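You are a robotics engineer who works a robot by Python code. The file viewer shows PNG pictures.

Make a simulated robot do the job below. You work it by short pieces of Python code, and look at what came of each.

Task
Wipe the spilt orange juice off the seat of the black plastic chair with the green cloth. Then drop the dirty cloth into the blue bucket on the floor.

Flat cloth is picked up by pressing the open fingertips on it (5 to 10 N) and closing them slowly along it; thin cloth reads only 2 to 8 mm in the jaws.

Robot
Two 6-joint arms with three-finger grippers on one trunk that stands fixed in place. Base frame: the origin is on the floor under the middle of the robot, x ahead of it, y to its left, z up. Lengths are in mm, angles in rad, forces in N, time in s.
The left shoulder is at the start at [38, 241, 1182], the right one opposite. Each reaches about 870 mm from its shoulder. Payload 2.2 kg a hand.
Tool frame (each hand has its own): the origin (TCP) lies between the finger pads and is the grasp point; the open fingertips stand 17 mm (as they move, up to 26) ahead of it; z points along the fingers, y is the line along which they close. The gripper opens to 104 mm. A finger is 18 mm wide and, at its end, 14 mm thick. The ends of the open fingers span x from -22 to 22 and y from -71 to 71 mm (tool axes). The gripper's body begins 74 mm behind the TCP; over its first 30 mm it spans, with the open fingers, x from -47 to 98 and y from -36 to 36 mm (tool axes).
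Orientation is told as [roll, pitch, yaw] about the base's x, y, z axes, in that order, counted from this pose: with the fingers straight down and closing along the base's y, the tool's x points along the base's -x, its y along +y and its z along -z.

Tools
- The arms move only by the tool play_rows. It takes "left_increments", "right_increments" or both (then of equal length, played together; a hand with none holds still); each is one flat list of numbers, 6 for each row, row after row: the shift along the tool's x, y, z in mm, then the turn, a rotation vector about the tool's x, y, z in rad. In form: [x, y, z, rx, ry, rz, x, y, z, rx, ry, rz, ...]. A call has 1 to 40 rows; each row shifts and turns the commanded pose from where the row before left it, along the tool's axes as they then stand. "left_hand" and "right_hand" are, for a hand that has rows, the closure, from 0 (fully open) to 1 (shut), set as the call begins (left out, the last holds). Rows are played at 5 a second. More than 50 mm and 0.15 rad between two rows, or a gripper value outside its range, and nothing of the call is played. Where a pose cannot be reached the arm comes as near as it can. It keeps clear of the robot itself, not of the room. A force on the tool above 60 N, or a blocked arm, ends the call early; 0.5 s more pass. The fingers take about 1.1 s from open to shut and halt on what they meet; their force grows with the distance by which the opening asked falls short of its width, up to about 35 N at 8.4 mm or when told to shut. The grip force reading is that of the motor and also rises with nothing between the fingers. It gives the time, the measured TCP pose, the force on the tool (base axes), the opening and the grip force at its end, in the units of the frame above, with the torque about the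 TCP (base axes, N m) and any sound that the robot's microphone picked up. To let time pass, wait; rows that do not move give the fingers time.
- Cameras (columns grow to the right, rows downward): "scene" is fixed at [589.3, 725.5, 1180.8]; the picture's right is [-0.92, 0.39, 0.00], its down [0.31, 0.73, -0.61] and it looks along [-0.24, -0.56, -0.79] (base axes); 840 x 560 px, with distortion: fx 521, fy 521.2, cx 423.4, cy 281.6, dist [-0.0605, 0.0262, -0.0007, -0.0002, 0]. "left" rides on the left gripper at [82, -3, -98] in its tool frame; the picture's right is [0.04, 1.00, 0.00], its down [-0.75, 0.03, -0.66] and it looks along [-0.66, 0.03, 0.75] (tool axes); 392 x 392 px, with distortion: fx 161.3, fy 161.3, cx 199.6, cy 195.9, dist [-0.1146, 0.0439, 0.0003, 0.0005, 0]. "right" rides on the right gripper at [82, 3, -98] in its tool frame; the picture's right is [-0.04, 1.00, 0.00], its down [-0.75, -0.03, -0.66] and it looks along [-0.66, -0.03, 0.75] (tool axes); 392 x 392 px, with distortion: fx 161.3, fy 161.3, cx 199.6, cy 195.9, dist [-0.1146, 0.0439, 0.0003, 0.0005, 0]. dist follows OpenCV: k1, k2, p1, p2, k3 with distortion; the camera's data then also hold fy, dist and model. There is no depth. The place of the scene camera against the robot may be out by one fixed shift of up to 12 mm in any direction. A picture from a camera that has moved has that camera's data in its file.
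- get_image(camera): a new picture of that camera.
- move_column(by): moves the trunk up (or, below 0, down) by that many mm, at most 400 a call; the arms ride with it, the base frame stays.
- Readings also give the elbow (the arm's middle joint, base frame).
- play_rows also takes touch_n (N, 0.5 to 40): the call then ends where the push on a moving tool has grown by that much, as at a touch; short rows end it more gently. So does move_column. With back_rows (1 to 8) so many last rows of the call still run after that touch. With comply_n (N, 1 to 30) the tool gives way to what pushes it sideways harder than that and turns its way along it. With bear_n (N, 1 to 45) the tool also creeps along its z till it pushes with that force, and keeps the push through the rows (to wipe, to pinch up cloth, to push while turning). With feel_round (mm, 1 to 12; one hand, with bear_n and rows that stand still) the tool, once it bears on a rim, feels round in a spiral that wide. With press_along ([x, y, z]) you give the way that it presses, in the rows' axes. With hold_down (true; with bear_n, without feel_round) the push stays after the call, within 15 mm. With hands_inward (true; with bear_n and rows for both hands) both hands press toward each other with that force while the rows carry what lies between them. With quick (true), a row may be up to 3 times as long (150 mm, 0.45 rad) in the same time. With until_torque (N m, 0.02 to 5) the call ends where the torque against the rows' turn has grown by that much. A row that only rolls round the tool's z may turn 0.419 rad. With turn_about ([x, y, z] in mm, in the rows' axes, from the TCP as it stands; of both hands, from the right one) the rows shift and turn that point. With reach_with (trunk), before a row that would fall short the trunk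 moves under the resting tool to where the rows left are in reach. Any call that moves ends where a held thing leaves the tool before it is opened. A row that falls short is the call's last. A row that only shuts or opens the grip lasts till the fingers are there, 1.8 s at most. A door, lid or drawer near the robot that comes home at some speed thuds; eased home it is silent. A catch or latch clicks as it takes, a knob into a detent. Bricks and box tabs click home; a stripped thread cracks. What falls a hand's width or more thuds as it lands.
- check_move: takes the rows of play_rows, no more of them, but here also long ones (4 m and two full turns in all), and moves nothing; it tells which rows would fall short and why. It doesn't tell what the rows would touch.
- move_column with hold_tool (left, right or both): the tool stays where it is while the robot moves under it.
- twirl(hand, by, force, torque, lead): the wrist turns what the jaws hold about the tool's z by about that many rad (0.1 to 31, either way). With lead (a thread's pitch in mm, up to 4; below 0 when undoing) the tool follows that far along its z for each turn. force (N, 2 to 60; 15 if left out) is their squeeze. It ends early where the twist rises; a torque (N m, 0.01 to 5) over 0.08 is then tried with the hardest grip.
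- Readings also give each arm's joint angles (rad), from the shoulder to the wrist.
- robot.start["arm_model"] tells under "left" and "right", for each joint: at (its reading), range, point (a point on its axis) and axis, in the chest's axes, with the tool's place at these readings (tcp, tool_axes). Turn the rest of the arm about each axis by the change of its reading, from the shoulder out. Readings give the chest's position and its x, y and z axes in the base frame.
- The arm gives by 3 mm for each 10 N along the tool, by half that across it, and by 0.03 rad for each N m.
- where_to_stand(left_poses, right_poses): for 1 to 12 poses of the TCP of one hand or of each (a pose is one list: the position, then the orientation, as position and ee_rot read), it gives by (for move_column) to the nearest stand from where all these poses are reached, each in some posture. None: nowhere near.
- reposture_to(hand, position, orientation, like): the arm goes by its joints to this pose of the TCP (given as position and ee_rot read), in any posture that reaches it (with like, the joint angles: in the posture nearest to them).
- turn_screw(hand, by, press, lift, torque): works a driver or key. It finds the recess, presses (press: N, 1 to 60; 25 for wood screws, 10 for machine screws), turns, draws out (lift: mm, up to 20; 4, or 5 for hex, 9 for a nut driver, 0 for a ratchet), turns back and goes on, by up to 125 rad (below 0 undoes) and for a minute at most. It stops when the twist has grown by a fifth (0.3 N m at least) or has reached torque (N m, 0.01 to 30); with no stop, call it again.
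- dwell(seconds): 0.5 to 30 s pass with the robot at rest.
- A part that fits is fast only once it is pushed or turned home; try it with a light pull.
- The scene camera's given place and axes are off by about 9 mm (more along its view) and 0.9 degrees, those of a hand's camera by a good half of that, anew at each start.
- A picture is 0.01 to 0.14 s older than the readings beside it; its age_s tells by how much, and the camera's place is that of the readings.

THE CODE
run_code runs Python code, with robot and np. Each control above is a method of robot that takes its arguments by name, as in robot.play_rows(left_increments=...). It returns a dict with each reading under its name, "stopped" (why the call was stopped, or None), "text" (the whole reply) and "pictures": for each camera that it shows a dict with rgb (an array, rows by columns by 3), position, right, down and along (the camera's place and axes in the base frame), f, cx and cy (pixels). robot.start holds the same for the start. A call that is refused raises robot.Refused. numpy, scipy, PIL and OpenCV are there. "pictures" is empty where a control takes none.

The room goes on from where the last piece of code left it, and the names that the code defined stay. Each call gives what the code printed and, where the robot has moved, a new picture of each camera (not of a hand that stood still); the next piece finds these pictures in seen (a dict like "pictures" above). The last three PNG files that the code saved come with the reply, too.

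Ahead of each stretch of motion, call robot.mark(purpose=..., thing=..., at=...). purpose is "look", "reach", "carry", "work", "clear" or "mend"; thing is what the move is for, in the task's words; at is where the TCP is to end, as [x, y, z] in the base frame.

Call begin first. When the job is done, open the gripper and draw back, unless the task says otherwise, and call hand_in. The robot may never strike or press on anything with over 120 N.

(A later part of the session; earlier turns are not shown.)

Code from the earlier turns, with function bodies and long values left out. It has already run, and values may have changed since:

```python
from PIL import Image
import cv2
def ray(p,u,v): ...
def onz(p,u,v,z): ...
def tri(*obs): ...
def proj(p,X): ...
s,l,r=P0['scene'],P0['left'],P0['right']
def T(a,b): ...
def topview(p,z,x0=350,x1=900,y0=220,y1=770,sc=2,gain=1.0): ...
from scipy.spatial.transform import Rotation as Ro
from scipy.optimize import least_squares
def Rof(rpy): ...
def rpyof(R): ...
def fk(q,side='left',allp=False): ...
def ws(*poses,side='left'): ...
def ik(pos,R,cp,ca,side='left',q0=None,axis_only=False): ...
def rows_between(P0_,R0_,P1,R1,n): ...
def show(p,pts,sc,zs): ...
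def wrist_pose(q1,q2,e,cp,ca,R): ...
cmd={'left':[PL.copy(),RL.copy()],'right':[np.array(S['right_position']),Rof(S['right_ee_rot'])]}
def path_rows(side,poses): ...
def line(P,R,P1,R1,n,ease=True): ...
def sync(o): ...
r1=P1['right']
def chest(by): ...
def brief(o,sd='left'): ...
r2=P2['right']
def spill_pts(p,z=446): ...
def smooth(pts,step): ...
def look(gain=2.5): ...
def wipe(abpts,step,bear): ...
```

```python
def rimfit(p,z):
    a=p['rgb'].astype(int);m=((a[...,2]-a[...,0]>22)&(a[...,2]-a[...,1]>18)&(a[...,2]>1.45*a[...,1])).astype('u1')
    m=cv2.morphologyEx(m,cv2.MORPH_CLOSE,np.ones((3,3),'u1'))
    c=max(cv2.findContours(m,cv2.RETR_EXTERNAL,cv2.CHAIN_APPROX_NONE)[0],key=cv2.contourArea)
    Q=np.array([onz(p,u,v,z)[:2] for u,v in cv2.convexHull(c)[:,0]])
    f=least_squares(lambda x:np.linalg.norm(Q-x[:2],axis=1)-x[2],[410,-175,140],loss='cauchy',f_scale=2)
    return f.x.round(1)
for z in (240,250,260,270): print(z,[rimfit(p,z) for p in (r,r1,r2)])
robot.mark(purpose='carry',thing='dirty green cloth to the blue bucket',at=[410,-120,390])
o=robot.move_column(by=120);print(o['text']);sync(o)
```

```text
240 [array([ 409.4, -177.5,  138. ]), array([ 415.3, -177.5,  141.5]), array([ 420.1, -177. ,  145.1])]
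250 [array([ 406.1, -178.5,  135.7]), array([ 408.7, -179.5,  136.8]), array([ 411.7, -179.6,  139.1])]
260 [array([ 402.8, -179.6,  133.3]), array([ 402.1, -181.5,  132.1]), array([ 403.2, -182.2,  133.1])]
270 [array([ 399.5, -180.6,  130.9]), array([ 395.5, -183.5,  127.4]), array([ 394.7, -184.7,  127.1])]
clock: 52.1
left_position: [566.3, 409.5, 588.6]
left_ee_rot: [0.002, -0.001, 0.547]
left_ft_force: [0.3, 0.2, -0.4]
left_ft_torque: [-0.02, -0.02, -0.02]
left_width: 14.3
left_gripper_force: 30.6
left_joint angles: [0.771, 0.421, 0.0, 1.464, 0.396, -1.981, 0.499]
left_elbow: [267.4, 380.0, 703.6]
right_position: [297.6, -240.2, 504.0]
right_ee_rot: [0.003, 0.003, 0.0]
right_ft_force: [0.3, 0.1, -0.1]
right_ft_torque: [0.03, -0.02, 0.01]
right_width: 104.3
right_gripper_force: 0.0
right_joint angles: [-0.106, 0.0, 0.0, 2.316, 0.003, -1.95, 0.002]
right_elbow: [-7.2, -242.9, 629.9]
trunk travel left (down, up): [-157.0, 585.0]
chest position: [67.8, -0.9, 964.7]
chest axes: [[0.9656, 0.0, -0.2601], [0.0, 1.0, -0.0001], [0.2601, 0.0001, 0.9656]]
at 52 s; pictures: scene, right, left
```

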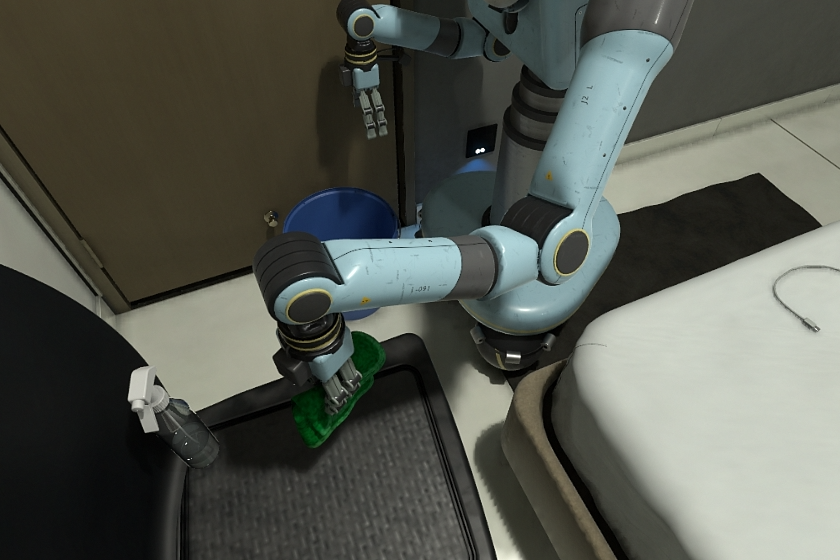

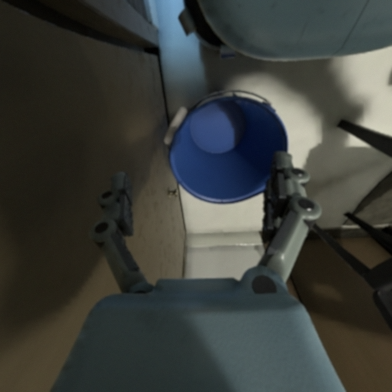

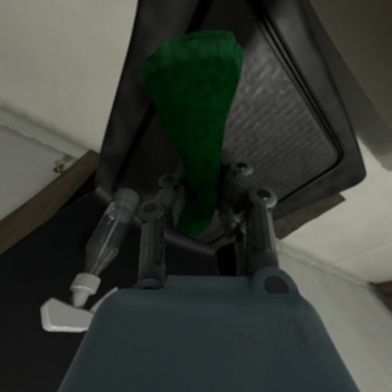

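```python
cp=np.array(o['chest position']);ca=np.array(o['chest axes']).T;qa=np.array(o['left_joint angles'])
def fkb(q):
    P,R,pts=fk(q,allp=True);return ca@P+cp,Ro.from_matrix(ca@R).as_matrix(),[ca@p+cp for p in pts]
def endpose(q1,q2,e,xt=410,dip=0.2):
    W=fkb([q1,q2,0,e,0,0,0])[2][5]
    zx=(xt-W[0])/212.2;zz=-np.sin(dip);z=np.array([zx,-np.sqrt(1-zx*zx-zz*zz),zz])
    x=np.array([0,0,1.])-z*z[2];x/=np.linalg.norm(x);R=np.c_[x,np.cross(z,x),z]
    P=W+212.2*z
    q,err=ik(P,R,cp,ca,q0=[q1,q2,0,e,1.3,-1.4,1.0]);return P,R,q,err
def jpath(qa,qb,n):
    Pa,Ra,_=fkb(qa);dP=cmd['left'][0]-Pa;out=[];Qs=[]
    for t in np.arange(1,n+1)/n:
        t=0.4*t+0.6*(1-np.cos(np.pi*t))/2
        w=np.full(7,t);w[3]=t**1.3
        q=qa+(qb-qa)*w;P,R,pts=fkb(q);out.append((P+dP*(1-t),R));Qs.append(pts)
    return out,Qs
for q1,q2,e in ((0.62,-0.22,0.42),(0.68,-0.235,0.42),(0.72,-0.245,0.42),(0.76,-0.255,0.42),(0.80,-0.26,0.42)):
    P,R,q,err=endpose(q1,q2,e)
    poses,Qs=jpath(qa,q,22)
    print(P.round(),R[:,2].round(2),q.round(2),round(err,1),robot.check_move(left_increments=path_rows('left',poses))['text'][:200])
for (P,R),pts in zip(poses,Qs): print(P.round(),R[:,2].round(2),'W',pts[5].round(),'E',pts[3].round())
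rr=np.array(path_rows('left',poses)).reshape(-1,6);print(np.linalg.norm(rr[:,:3],axis=1).max(),np.linalg.norm(rr[:,3:],axis=1).max())
look()
```

```text
[ 410. -108.  374.] [-0.1  -0.98 -0.2 ] [ 0.62 -0.22  0.    0.42  1.26 -1.3   0.83] 0.0 every row is in reach
[ 410. -112.  398.] [-0.24 -0.95 -0.2 ] [ 0.68 -0.24  0.    0.42  1.15 -1.42  0.88] 0.0 every row is in reach
[ 410. -112.  414.] [-0.34 -0.92 -0.2 ] [ 0.72 -0.25  0.    0.42  1.09 -1.5   0.91] 0.0 every row is in reach
[ 410. -110.  432.] [-0.43 -0.88 -0.2 ] [ 0.76 -0.26  0.    0.42  1.04 -1.58  0.93] 0.0 every row is in reach
[ 410. -103.  450.] [-0.51 -0.83 -0.2 ] [ 0.8  -0.26  0.    0.42  0.99 -1.68  0.95] 0.0 every row is in reach
[568. 400. 585.] [ 0.   -0.02 -1.  ] W [569. 402. 798.] E [267. 376. 699.]
[570. 387. 579.] [-0.   -0.05 -1.  ] W [571. 397. 792.] E [268. 370. 697.]
[572. 372. 572.] [-0.01 -0.1  -1.  ] W [575. 390. 784.] E [270. 363. 695.]
[574. 354. 562.] [-0.02 -0.14 -0.99] W [578. 382. 773.] E [272. 354. 692.]
[574. 333. 552.] [-0.04 -0.2  -0.98] W [583. 373. 760.] E [274. 345. 690.]
[574. 310. 540.] [-0.06 -0.26 -0.96] W [587. 363. 745.] E [276. 334. 687.]
[573. 284. 528.] [-0.09 -0.32 -0.94] W [592. 351. 728.] E [278. 322. 685.]
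[570. 256. 515.] [-0.12 -0.39 -0.91] W [596. 336. 709.] E [280. 309. 683.]
[565. 226. 502.] [-0.16 -0.45 -0.88] W [598. 320. 689.] E [281. 296. 681.]
[558. 195. 490.] [-0.2  -0.51 -0.83] W [600. 302. 668.] E [283. 282. 679.]
[550. 162. 479.] [-0.24 -0.57 -0.78] W [600. 283. 646.] E [284. 268. 679.]
[539. 129. 470.] [-0.28 -0.63 -0.73] W [598. 261. 624.] E [285. 254. 678.]
[527.  97. 462.] [-0.32 -0.68 -0.67] W [595. 239. 603.] E [285. 239. 678.]
[514.  65. 455.] [-0.36 -0.72 -0.6 ] W [589. 216. 583.] E [286. 226. 679.]
[499.  35. 451.] [-0.39 -0.75 -0.54] W [582. 193. 565.] E [286. 213. 680.]
[484.   6. 448.] [-0.42 -0.78 -0.47] W [573. 171. 548.] E [286. 201. 681.]
[469. -19. 446.] [-0.45 -0.8  -0.41] W [564. 149. 534.] E [285. 189. 683.]
[454. -42. 446.] [-0.47 -0.81 -0.35] W [553. 129. 521.] E [285. 179. 684.]
[441. -62. 446.] [-0.48 -0.82 -0.3 ] W [543. 112. 511.] E [284. 170. 686.]
[429. -79. 447.] [-0.5  -0.83 -0.26] W [534.  97. 503.] E [284. 163. 688.]
[418. -92. 448.] [-0.51 -0.83 -0.23] W [526.  84. 496.] E [283. 157. 689.]
[ 410. -103.  450.] [-0.51 -0.83 -0.2 ] W [519.  74. 492.] E [283. 152. 690.]
35.78196897884771 0.09561294412720805
at 53 s; pictures: scene, l1.png, top.png, s0.png
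```

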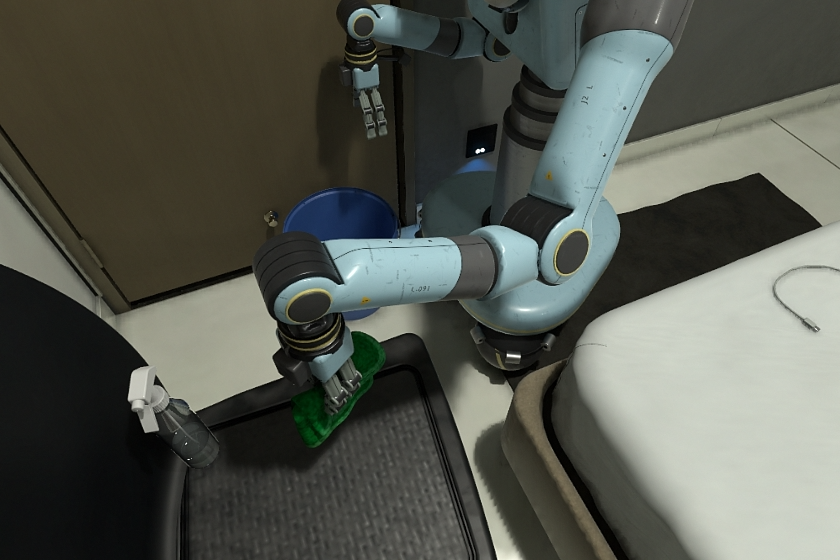

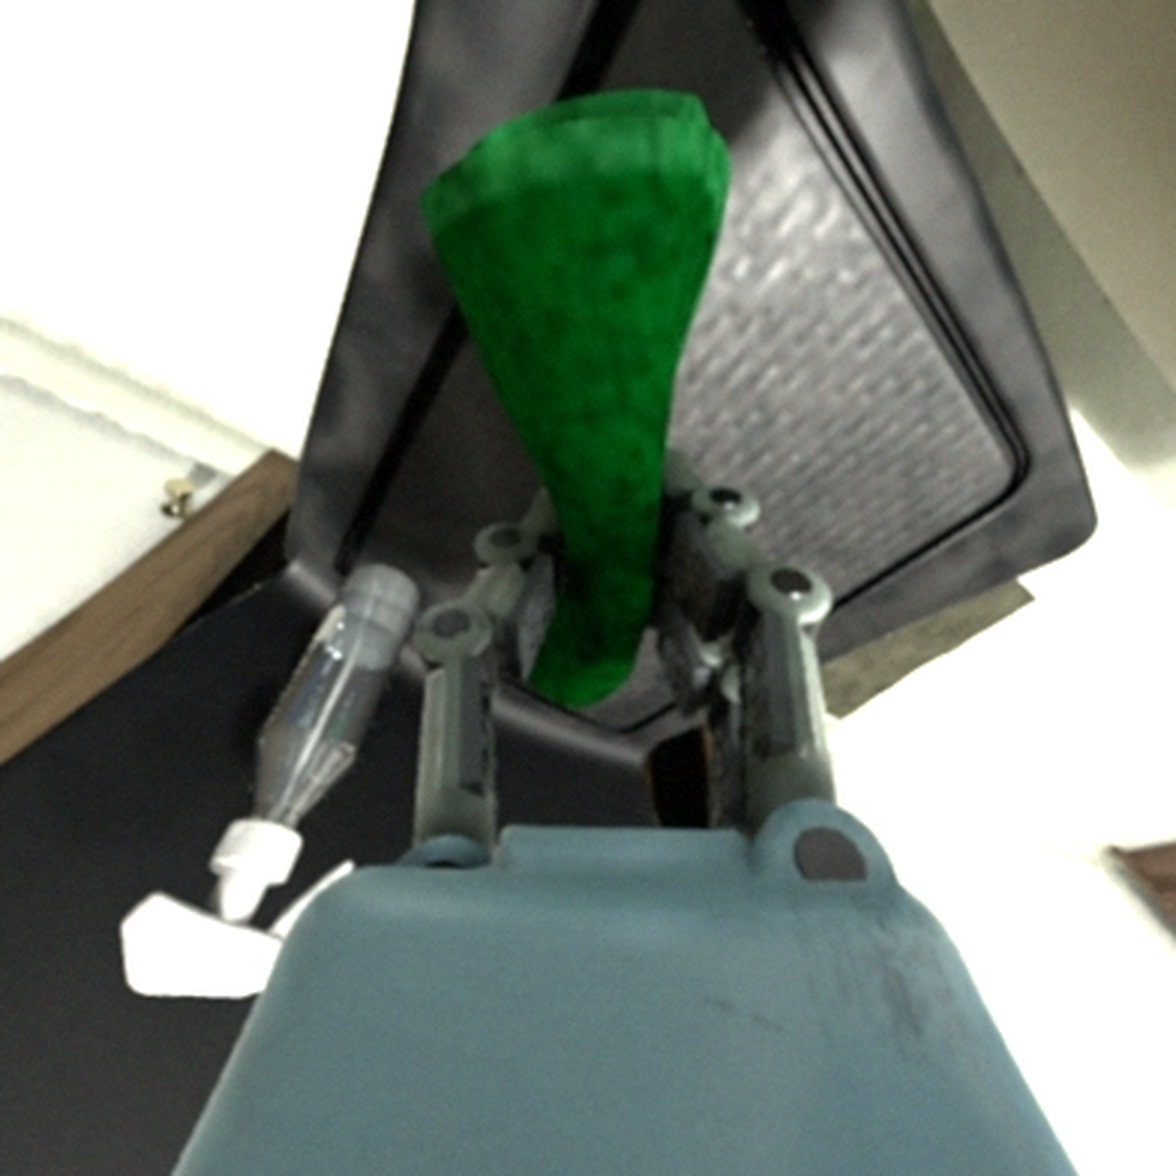

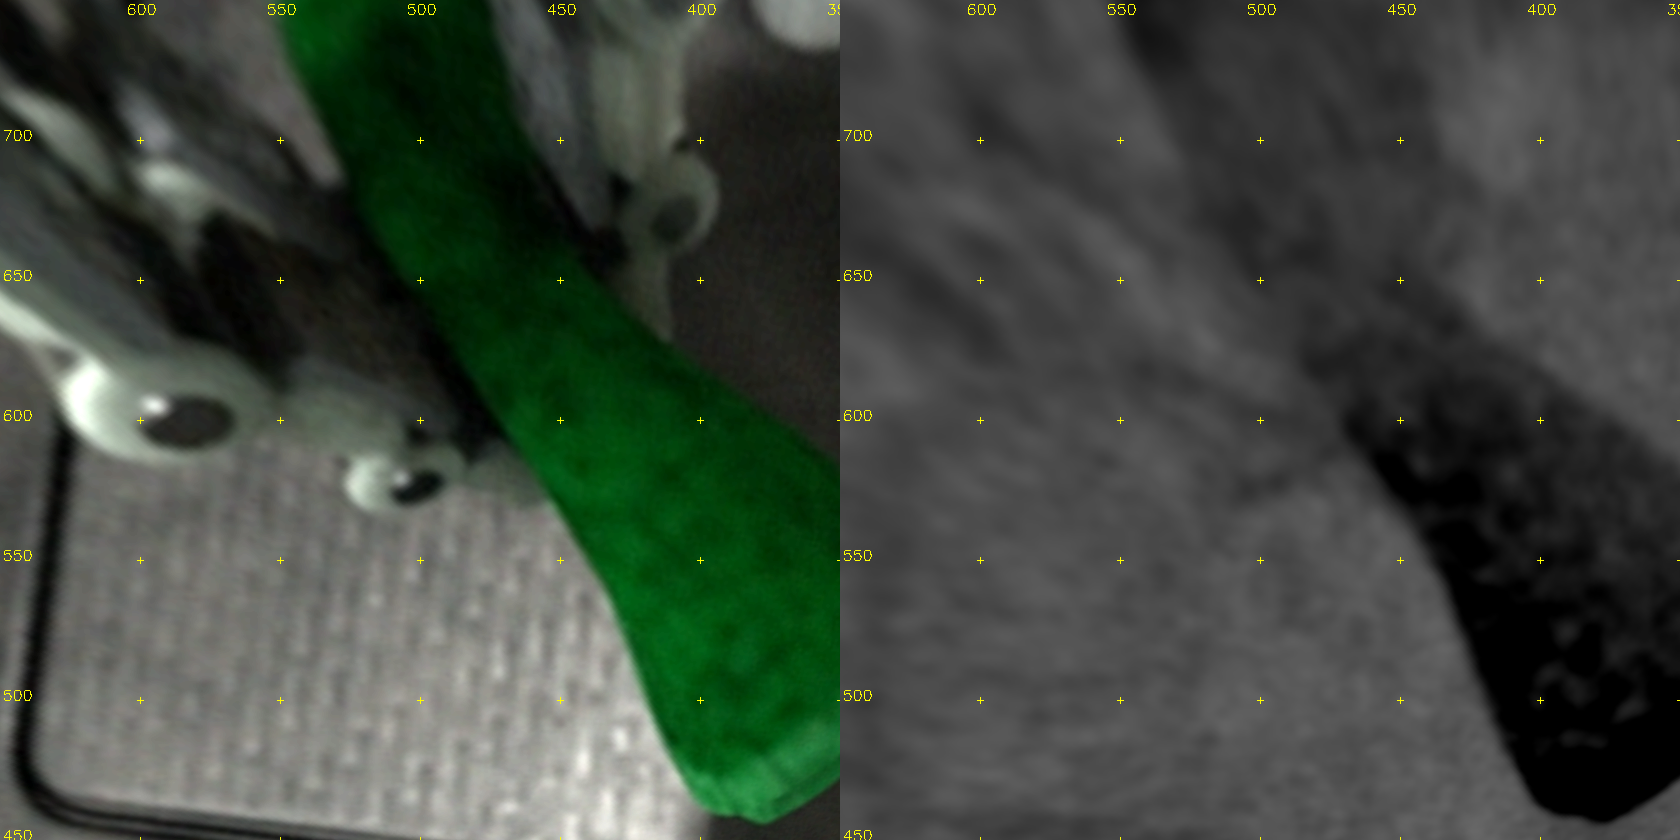

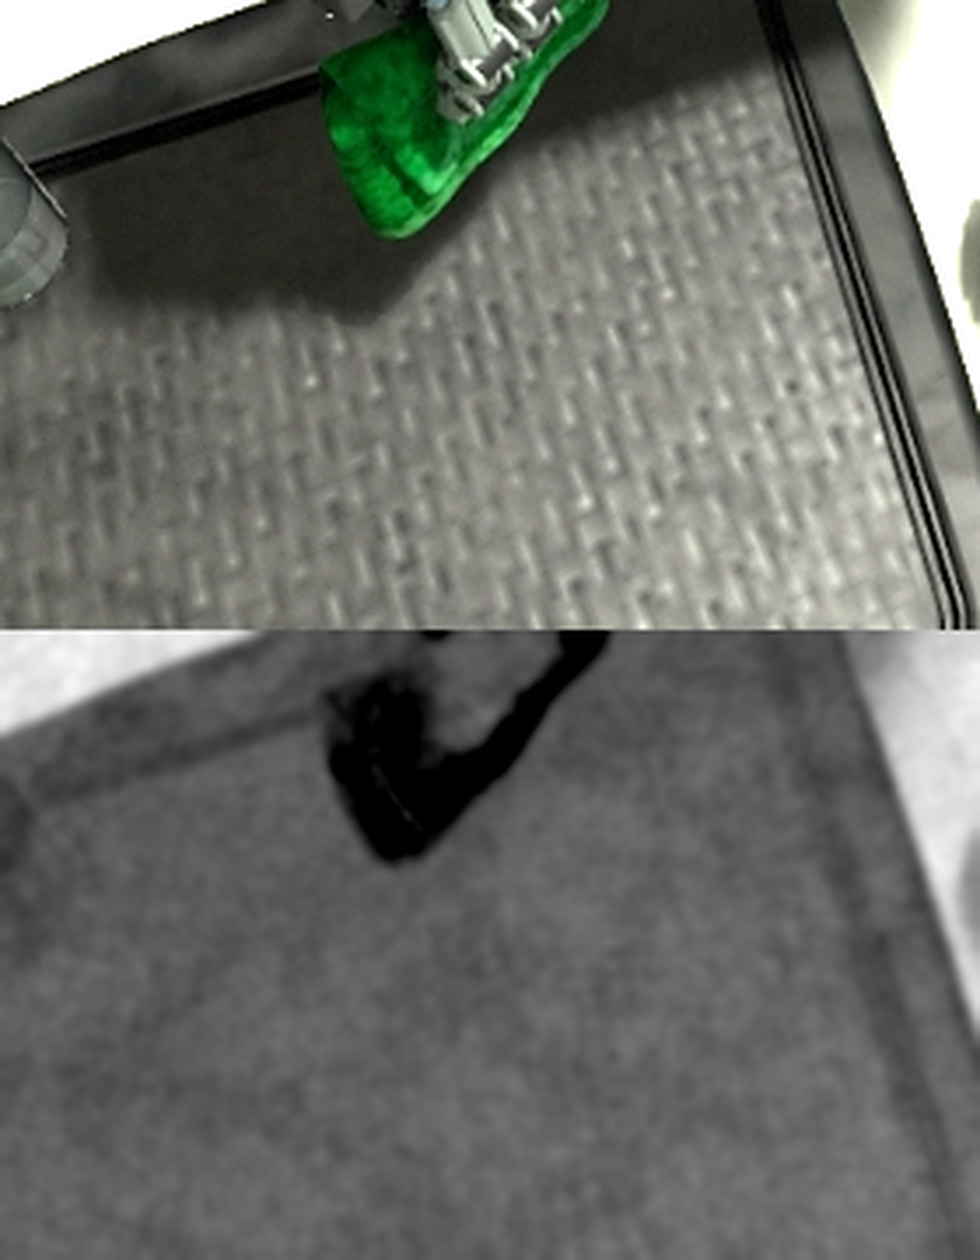

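```python
def jpath(qa,qb,n,pw=2.0):
    Pa,Ra,_=fkb(qa);dP=cmd['left'][0]-Pa;out=[];Qs=[]
    for t in np.arange(1,n+1)/n:
        t=0.35*t+0.65*(1-np.cos(np.pi*t))/2
        w=np.full(7,t);w[3]=t**pw
        q=qa+(qb-qa)*w;P,R,pts=fkb(q);out.append((P+dP*(1-t),R));Qs.append(pts)
    return out,Qs
def dseat(X): return np.linalg.norm([max(0,380-X[0]),max(0,280-X[1]),max(0,X[2]-448)])
for q1,q2,e in ((0.66,-0.245,0.42),(0.66,-0.238,0.42),(0.66,-0.23,0.42)):
    PE,RE,qE,err=endpose(q1,q2,e,xt=408)
    poses,Qs=jpath(qa,qE,20);rows=path_rows('left',poses)
    tx=robot.check_move(left_increments=rows)['text'];print(PE.round(),qE.round(2),tx[:160])
    if 'every row' in tx: break
cl=min(min(dseat(P+R@np.array(v)) for v in ([0,0,0],[-55,0,65],[85,0,65],[-85,0,-100],[-85,0,-160],[110,0,-100])) for P,R in poses)
cw=min(dseat(p[5]) for p in Qs);cb=min(np.linalg.norm(p[5][:2]-[760,360]) for p in Qs)
rr=np.array(rows).reshape(-1,6);ms=np.linalg.norm(rr[:,:3],axis=1).max()
print('clear seat',cl,'wrist',cw,'bottle',cb,'step',ms,np.linalg.norm(rr[:,3:],axis=1).max())
print([tuple(P.round().astype(int).tolist()) for P,R in poses])
if 'every row' in tx and cl>50 and cw>120 and cb>150 and ms<50:
    robot.mark(purpose='carry',thing='dirty green cloth to the blue bucket',at=[float(v) for v in PE.round()])
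    o=robot.play_rows(left_increments=rows);print(o['text']);sync(o)
```

```text
[ 408. -120.  392.] [ 0.66 -0.25  0.    0.42  1.18 -1.37  0.87] left hand would fall short: row 20 (row 20: the arm would meet the robot's body; short by 3.0 mm and 0.017 rad; another posture of the arm reaches the last pose
[ 408. -115.  391.] [ 0.66 -0.24  0.    0.42  1.18 -1.38  0.87] every row is in reach
clear seat 34.4952318691359 wrist 127.40048027922955 bottle 182.41045485791577 step 40.646421564984 0.12848001074238188
[(569, 398, 585), (573, 383, 581), (577, 364, 575), (581, 341, 568), (585, 315, 560), (587, 285, 550), (588, 253, 540), (587, 220, 528), (583, 184, 514), (577, 149, 500), (568, 113, 486), (555, 77, 470), (539, 43, 455), (521, 10, 441), (501, -20, 428), (479, -47, 417), (458, -70, 407), (438, -89, 400), (421, -105, 394), (408, -115, 391)]
at 53 s; pictures: scene
```

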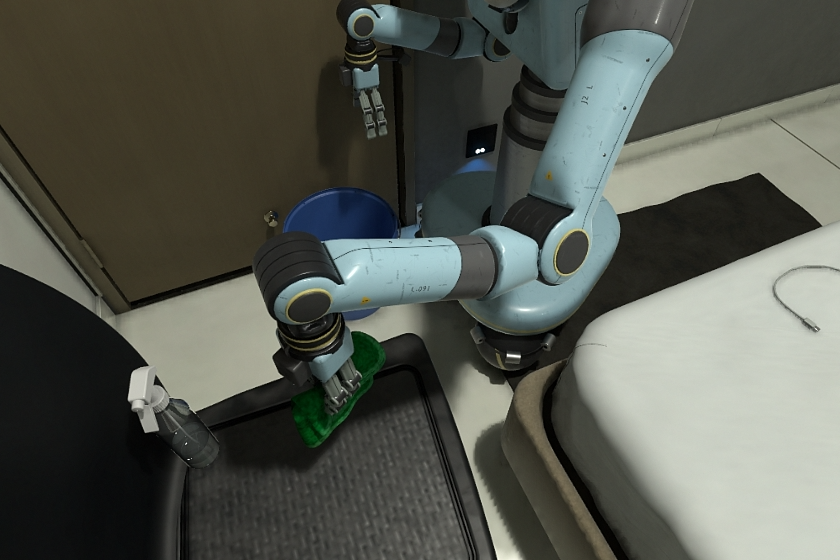

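```python
def jpath2(qa,qb,n,pw):
    Pa,Ra,_=fkb(qa);dP=cmd['left'][0]-Pa;out=[];Qs=[]
    for t in np.arange(1,n+1)/n:
        t=0.35*t+0.65*(1-np.cos(np.pi*t))/2
        w=t**np.array(pw)
        q=qa+(qb-qa)*w;P,R,pts=fkb(q);out.append((P+dP*(1-t),R));Qs.append(pts)
    return out,Qs
poses,Qs=jpath2(qa,qE,21,[2.2,1,1,2.2,1,1,1]);rows=path_rows('left',poses)
tx=robot.check_move(left_increments=rows)['text'];print(tx)
cl=min(min(dseat(P+R@np.array(v)) for v in ([0,0,0],[-55,0,65],[85,0,65],[-85,0,-100],[-85,0,-160],[110,0,-100])) for P,R in poses)
cbox=min(np.linalg.norm((P+R@np.array(v))[:2]-[758,362]) for P,R in poses for v in ([-85,25,-100],[-85,-25,-100],[-85,0,-160]))
cw=min(dseat(p[5]) for p in Qs);rr=np.array(rows).reshape(-1,6);ms=np.linalg.norm(rr[:,:3],axis=1).max()
print('clear seat',cl,'wrist',cw,'bottle',cbox,'step',ms,np.linalg.norm(rr[:,3:],axis=1).max())
print([tuple(P.round().astype(int).tolist()) for P,R in poses])
if 'every row' in tx and cl>40 and cw>120 and cbox>60 and ms<50:
    robot.mark(purpose='carry',thing='dirty green cloth to the blue bucket',at=[float(v) for v in PE.round()])
    o=robot.play_rows(left_increments=rows);print(o['text']);sync(o)
```

```text
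every row is in reach
clear seat 49.16123413454464 wrist 137.17551157128153 bottle 85.8089976640831 step 39.67752547479101 0.1267880381855052
[(570, 399, 587), (575, 385, 584), (580, 367, 581), (586, 345, 578), (592, 321, 573), (597, 293, 568), (600, 263, 561), (602, 232, 554), (602, 199, 544), (598, 165, 533), (592, 131, 520), (583, 97, 505), (570, 64, 489), (554, 32, 472), (534, 2, 456), (512, -26, 440), (489, -51, 425), (465, -73, 413), (443, -91, 403), (423, -105, 396), (408, -115, 391)]
clock: 57.4
left_position: [410.0, -116.0, 392.0]
left_ee_rot: [-0.002, 1.37, 1.364]
left_ft_force: [0.2, 0.0, -0.3]
left_ft_torque: [-0.03, -0.22, -0.02]
left_width: 14.3
left_gripper_force: 29.4
left_joint angles: [0.653, -0.241, 0.0, 0.44, 1.176, -1.375, 0.881]
left_elbow: [242.6, 159.7, 664.4]
right_position: [297.7, -240.8, 503.7]
right_ee_rot: [0.003, 0.001, 0.0]
right_ft_force: [0.5, 0.5, -0.1]
right_ft_torque: [0.01, -0.04, 0.01]
right_width: 104.3
right_gripper_force: 0.1
right_joint angles: [-0.108, 0.005, 0.0, 2.316, 0.009, -1.948, 0.005]
right_elbow: [-6.3, -244.4, 629.5]
left joints allow a turn about the tool's z of: [3.84, -2.094]
trunk travel left (down, up): [-157.0, 585.0]
chest position: [67.7, -1.1, 964.8]
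chest axes: [[0.9656, 0.0, -0.26], [0.0, 1.0, 0.0001], [0.26, -0.0001, 0.9656]]
at 57 s; pictures: scene, left
```

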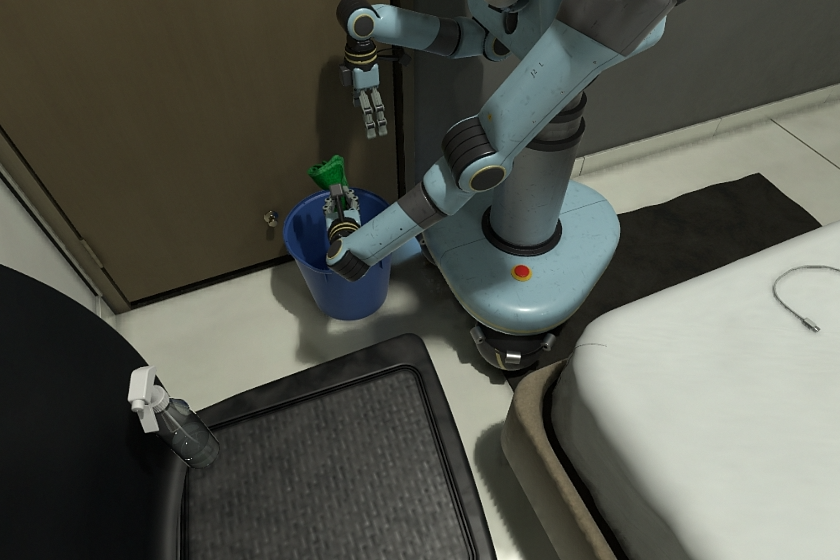

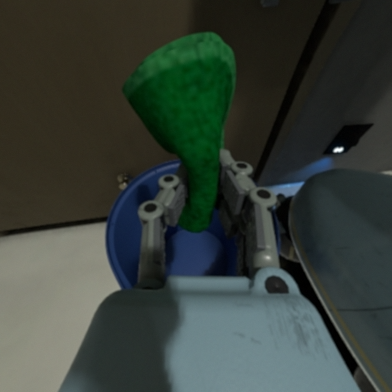

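```python
rp=robot.get_image(camera='right')['pictures']['right']
im=cv2.resize(np.clip(rp['rgb']*1.5,0,255).astype('u1'),(1176,1176),interpolation=cv2.INTER_CUBIC)
for z,col in ((260,(255,255,0)),(340,(255,0,0))):
    C=np.array([[403+128*np.cos(t),-181+128*np.sin(t),z] for t in np.linspace(0,6.28,50)])
    for u,v in proj(rp,C)*3: cv2.circle(im,(int(u),int(v)),2,col,-1)
Image.fromarray(im).save('r0.png')
sc=np.mean([robot.get_image(camera='scene')['pictures']['scene']['rgb'].astype('f4') for i in range(2)],0)[330:560,170:500]
a=cv2.GaussianBlur(sc,(0,0),1.2);d=np.clip((a[...,0]-a[...,2])*16+40,0,255).astype('u1')
Image.fromarray(np.vstack([np.clip(sc*2.,0,255).astype('u1'),np.dstack([d]*3)])).resize((990,1380),Image.LANCZOS).save('s0.png')
```

```text
at 58 s; pictures: r0.png, s0.png
```

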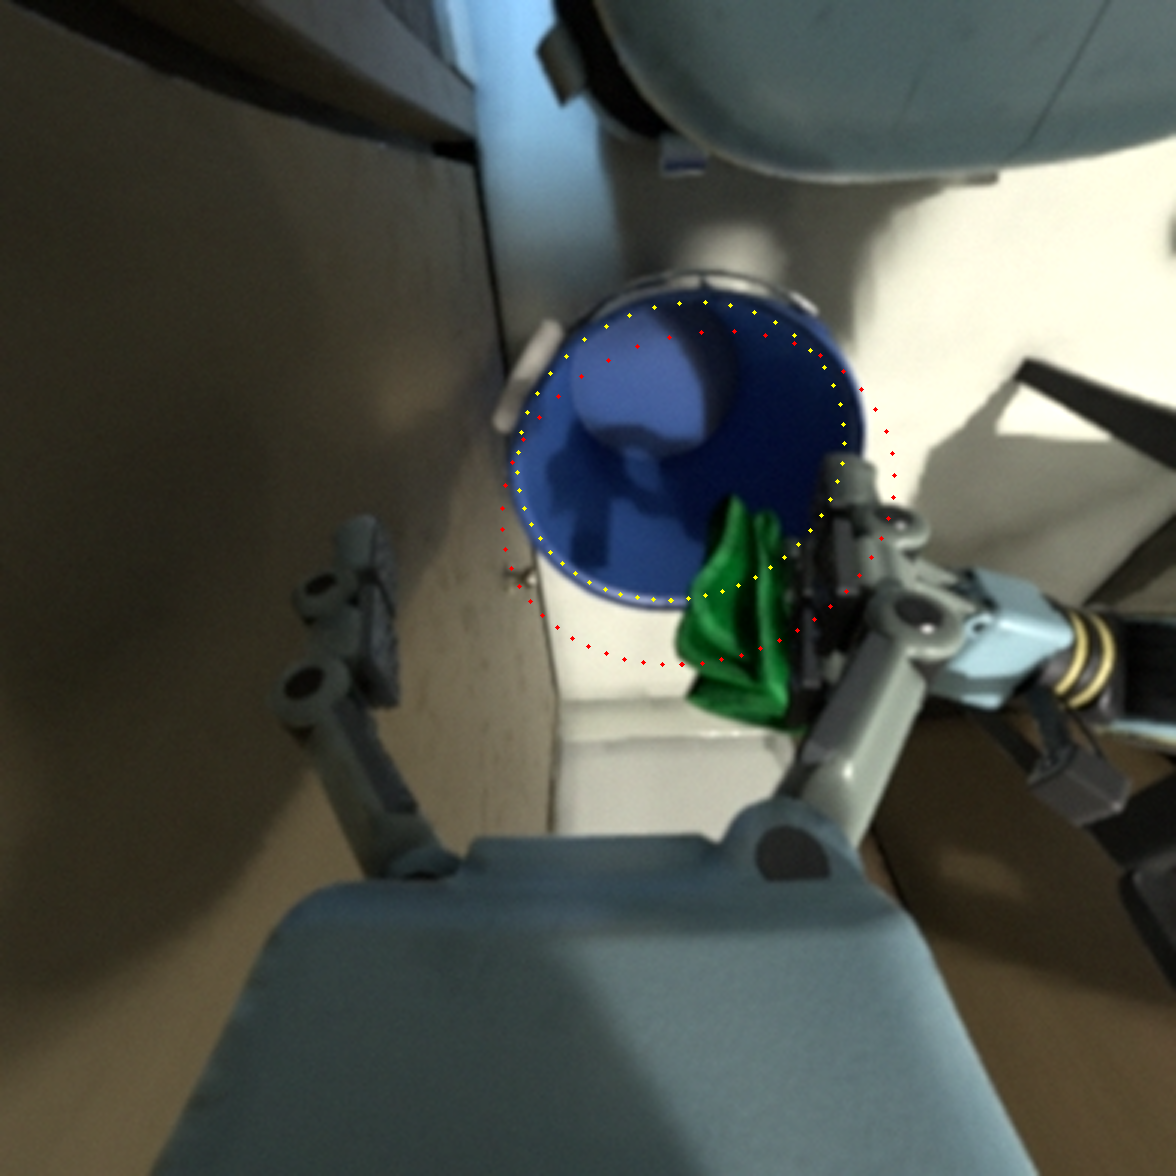

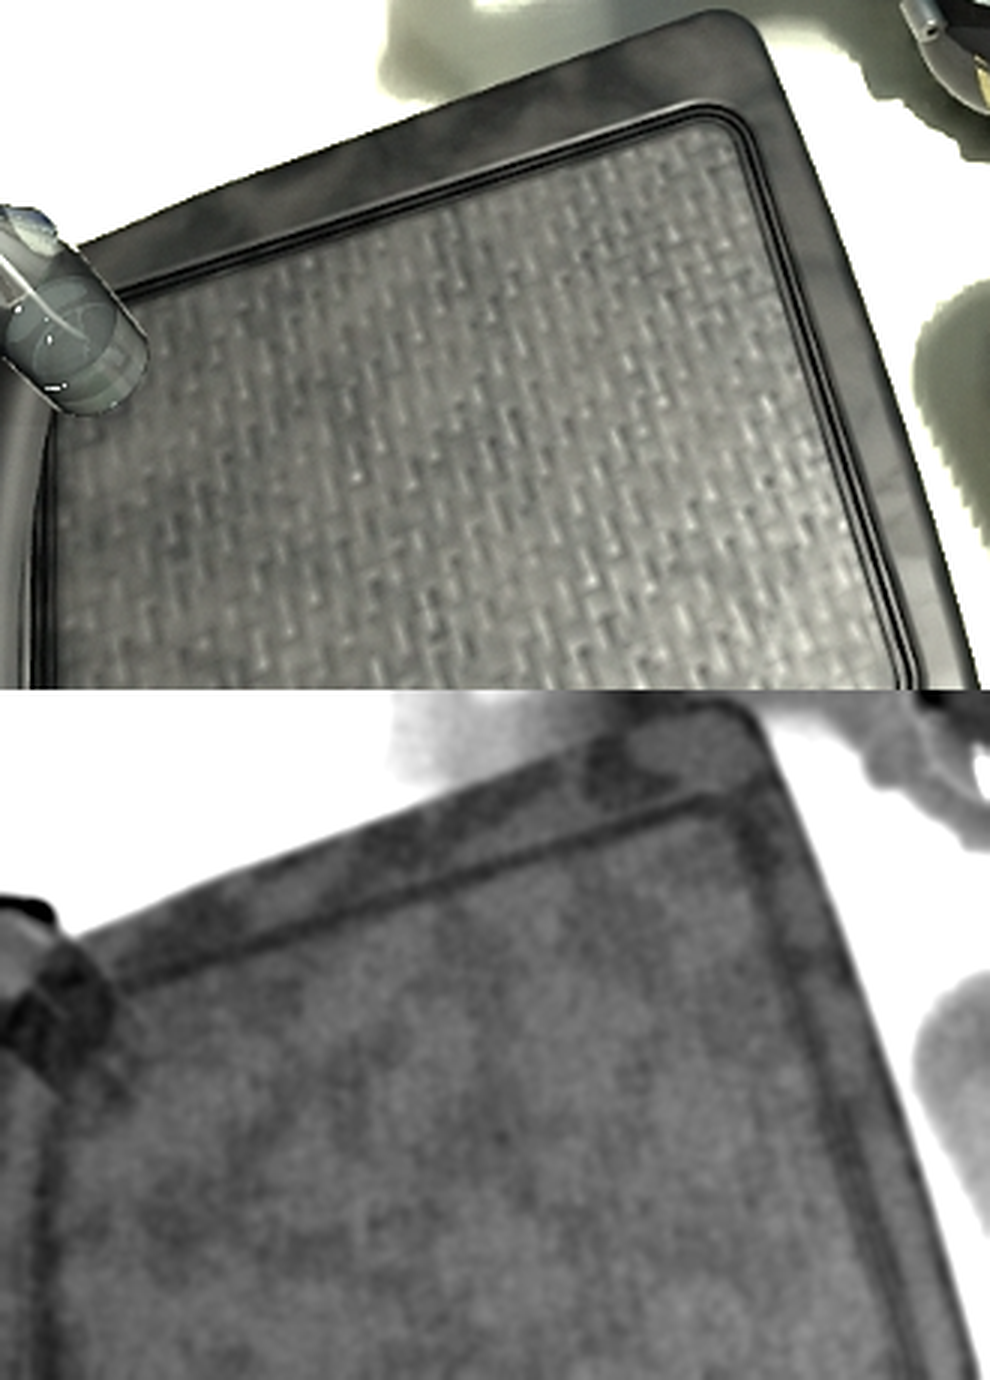

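```python
robot.mark(purpose='clear',thing='dirty green cloth, dropped into the blue bucket',at=[float(v) for v in cmd['left'][0].round()])
o=robot.play_rows(left_increments=[0.]*6,left_hand=0.0);print(o['text']);sync(o)
rp=robot.get_image(camera='right')['pictures']['right']
Image.fromarray(cv2.resize(np.clip(rp['rgb']*1.5,0,255).astype('u1'),(1176,1176),interpolation=cv2.INTER_CUBIC)).save('r0.png')
```

```text
clock: 59.0
left_position: [411.3, -115.7, 393.4]
left_ee_rot: [-0.025, 1.368, 1.343]
left_ft_force: [0.3, -0.6, 0.5]
left_mean force: [0.11, 0.03, -0.01]
left_ft_torque: [-0.01, -0.03, -0.02]
left_width: 104.1
left_gripper_force: 0.1
left_joint angles: [0.656, -0.241, 0.0, 0.438, 1.175, -1.377, 0.876]
left_elbow: [243.5, 160.0, 663.4]
right_position: [297.6, -240.8, 503.7]
right_ee_rot: [0.003, 0.001, 0.0]
right_ft_force: [-0.4, 0.0, 0.1]
right_mean force: [0.05, -0.1, 0.1]
right_ft_torque: [-0.01, 0.01, -0.01]
right_width: 104.3
right_gripper_force: 0.0
right_joint angles: [-0.108, 0.005, 0.0, 2.316, 0.009, -1.948, 0.005]
right_elbow: [-6.3, -244.4, 629.5]
left joints allow a turn about the tool's z of: [3.84, -2.094]
trunk travel left (down, up): [-157.0, 585.0]
chest position: [67.6, -1.1, 964.8]
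chest axes: [[0.9656, 0.0, -0.2599], [0.0, 1.0, 0.0001], [0.2599, -0.0001, 0.9656]]
at 59 s; pictures: scene, left, r0.png
```

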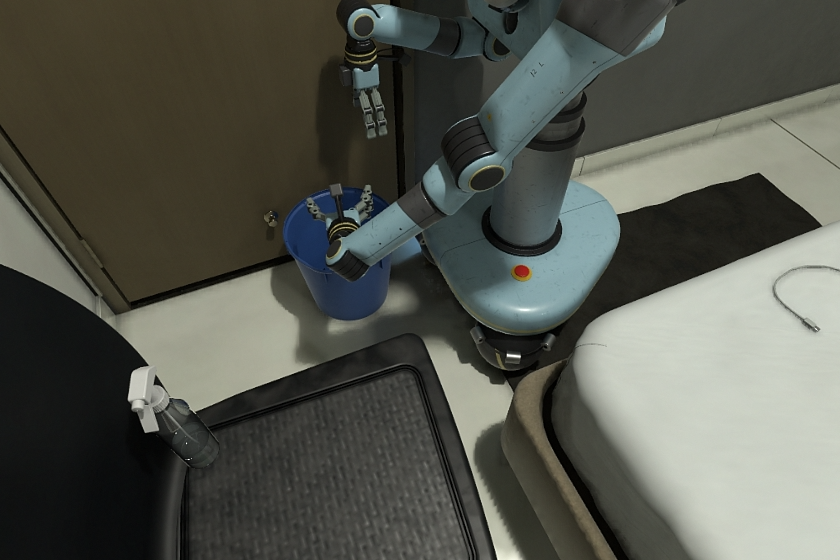

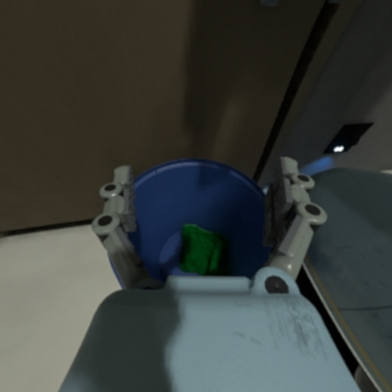

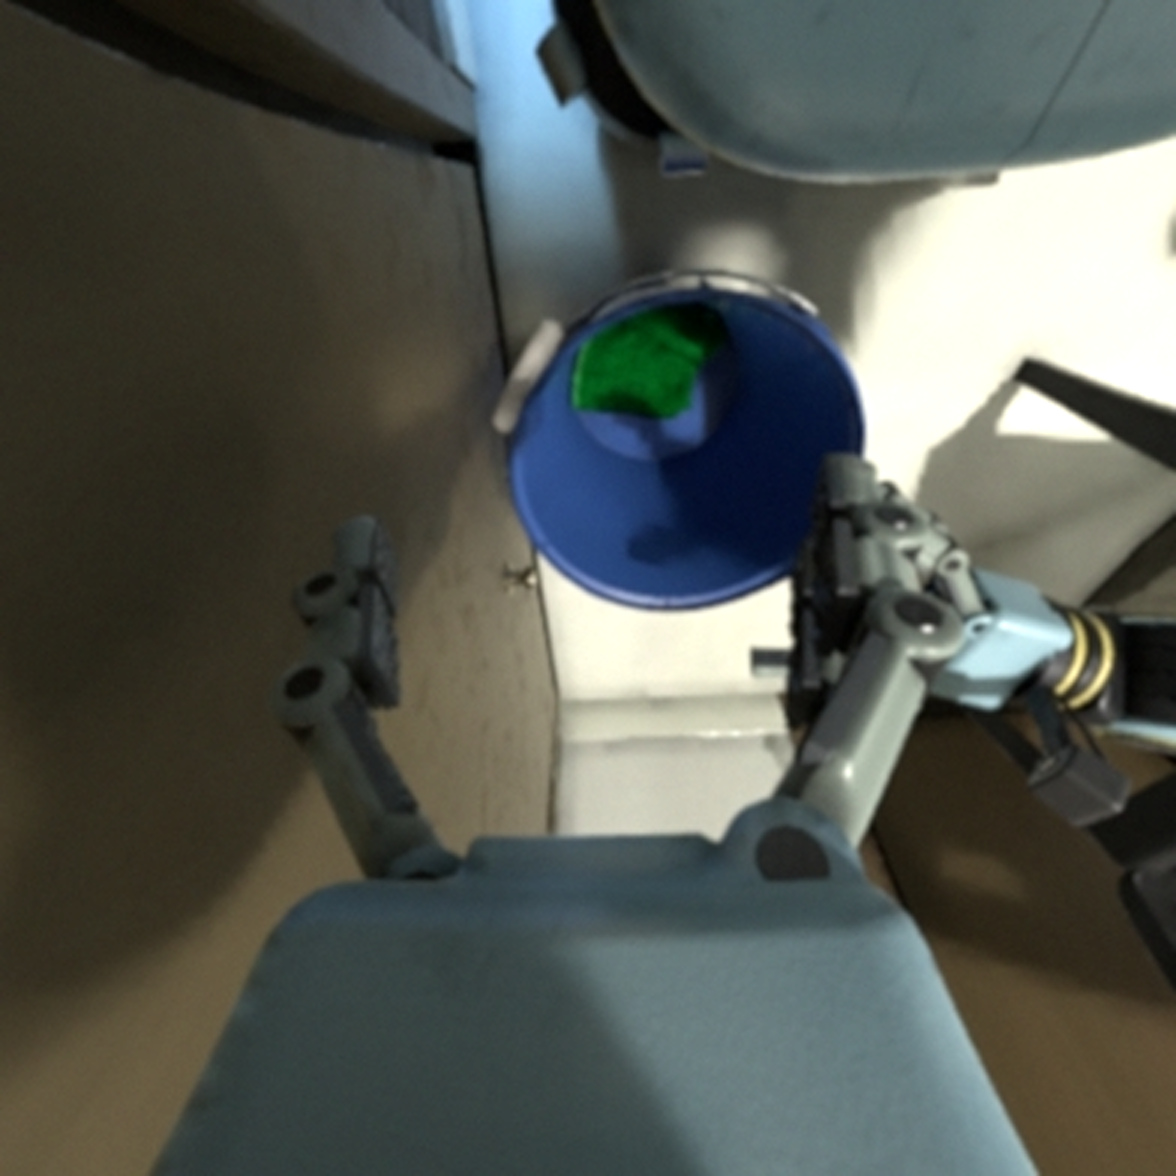

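```python
tgt=[440,0,530]
poses=line(*cmd['left'],tgt,cmd['left'][1],7);rows=path_rows('left',poses)
q=np.array(o['left_joint angles']);mn=1e9
for P,R in poses:
    q,e=ik(P,R,cp,ca,q0=q);pts=fkb(q)[2]
    mn=min(mn,*[dseat(pts[3]+(pts[5]-pts[3])*t) for t in np.linspace(0,1,6)])
tx=robot.check_move(left_increments=rows)['text'];print(tx,mn)
if 'every row' in tx and mn>110:
    robot.mark(purpose='clear',thing='blue bucket',at=tgt)
    o=robot.play_rows(left_increments=rows);brief(o);sync(o)
rp=robot.get_image(camera='right')['pictures']['right']
Image.fromarray(cv2.resize(rp['rgb'],(784,784),interpolation=cv2.INTER_CUBIC)).save('r0.png')
```

```text
left hand would fall short: row 1, 2, 3, 4, 5, 6, 7 (row 1: the arm would meet the robot's body; short by 14.0 mm and 0.0 rad; another posture of the arm reaches the last pose; with reach_with the robot looks for a place from which the rows are in reach) 138.9290452002593
at 59 s; pictures: scene, r0.png
```

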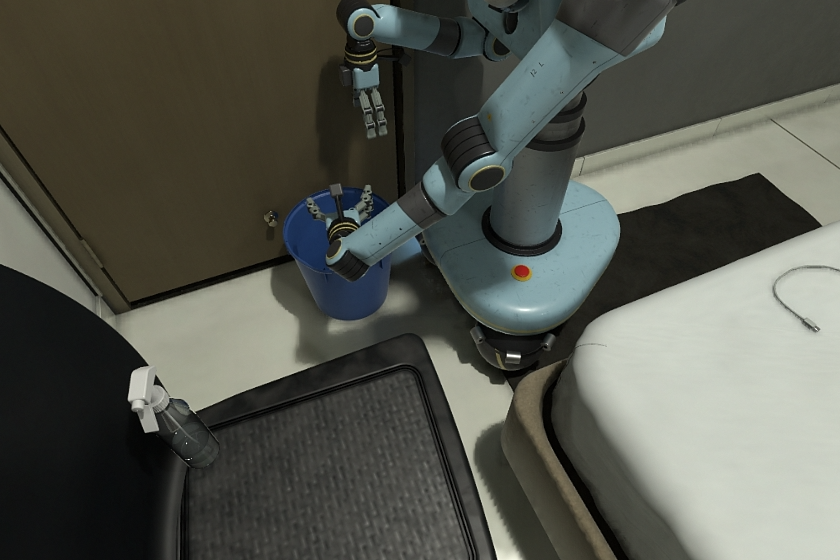

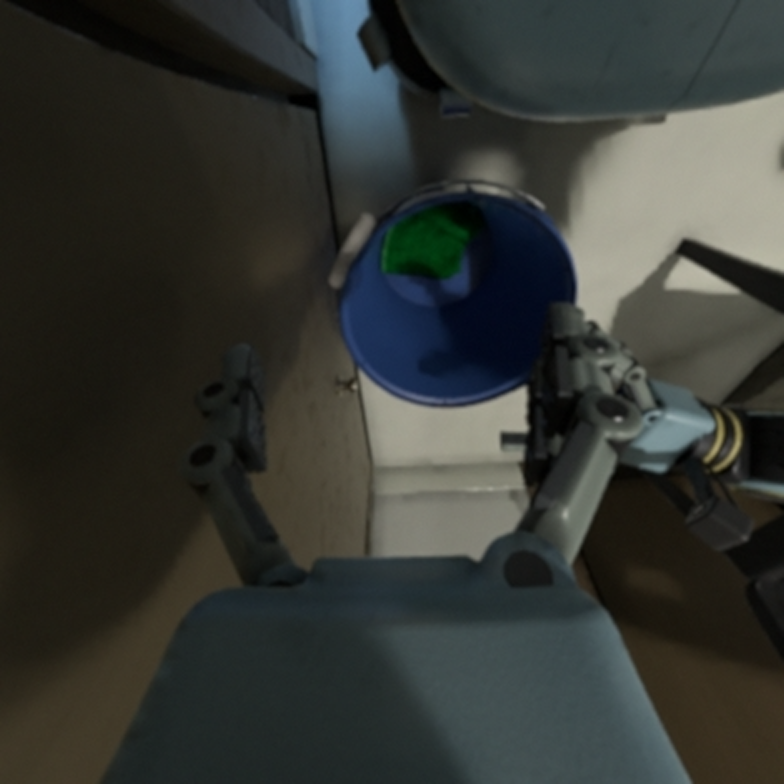

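```python
qa=np.array(o['left_joint angles'])
poses,Qs=jpath2(qa,q,8,[1.5,1,1,1.2,1,1,1]);rows=path_rows('left',poses)
mn=min(dseat(p[3]+(p[5]-p[3])*t) for p in Qs for t in np.linspace(0,1,6))
tx=robot.check_move(left_increments=rows)['text'];print(tx,mn,[tuple(P.round().astype(int).tolist()) for P,R in poses])
if 'every row' in tx and mn>110:
    robot.mark(purpose='clear',thing='blue bucket',at=tgt)
    o=robot.play_rows(left_increments=rows);brief(o);sync(o)
rp=robot.get_image(camera='right')['pictures']['right']
Image.fromarray(cv2.resize(rp['rgb'],(784,784),interpolation=cv2.INTER_CUBIC)).save('r0.png')
```

```text
every row is in reach 130.78422190781373 [(419, -108, 400), (432, -96, 412), (446, -78, 431), (456, -58, 454), (458, -38, 478), (454, -20, 501), (446, -7, 519), (440, 0, 530)]
t 61.2 stop: None | pos [442.1, -0.7, 528.2] rot [0.011, 1.372, 1.381] F [0.0, 0.6, -0.7] T [-0.01, 0.0, -0.03] w 104.1 g 0.0 q [0.415, -0.087, 0.0, 1.335, 1.269, -1.73, 1.456] elbow [168.4, 213.1, 624.7]
at 61 s; pictures: scene, left, r0.png
```

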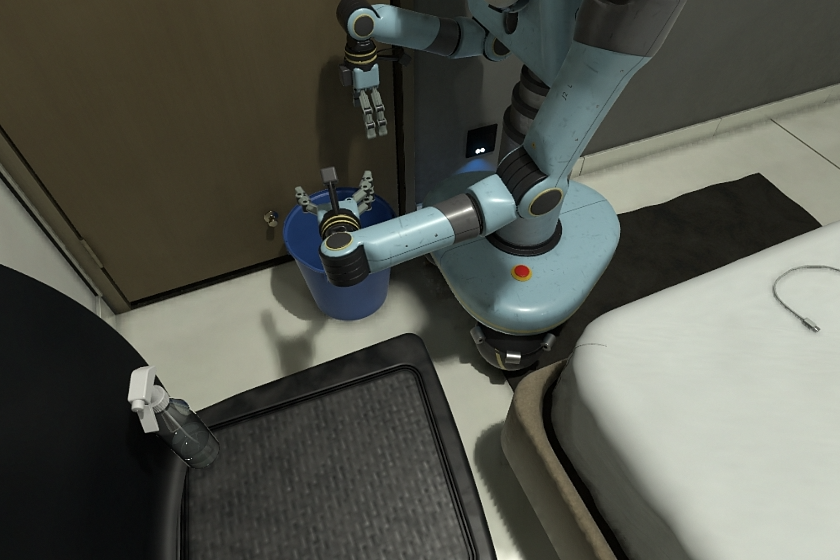

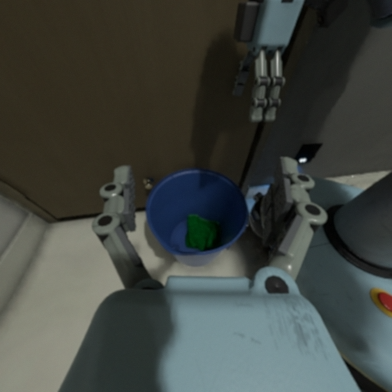

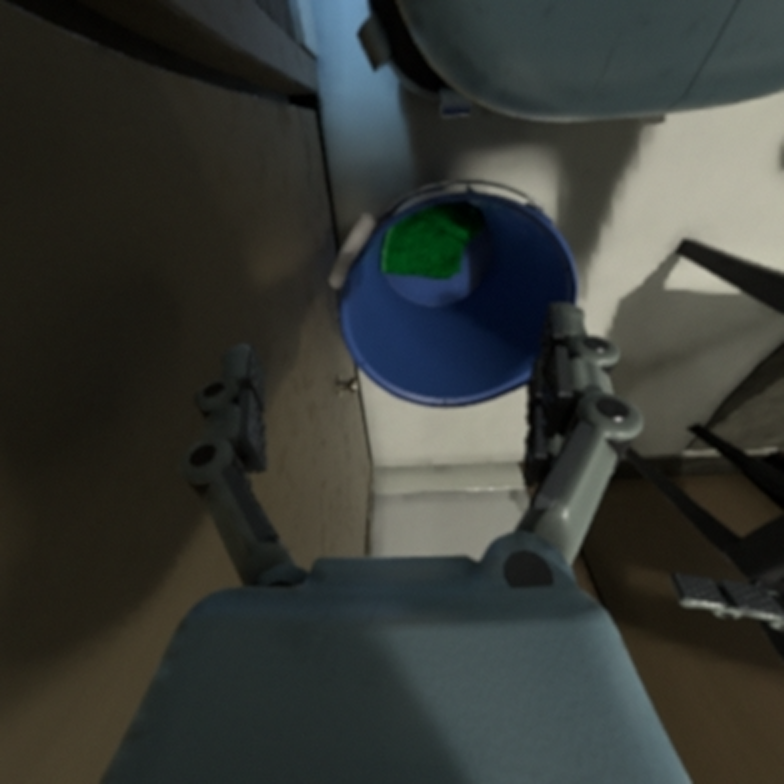

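Request:
hand_in()

```text
Handed in.
```

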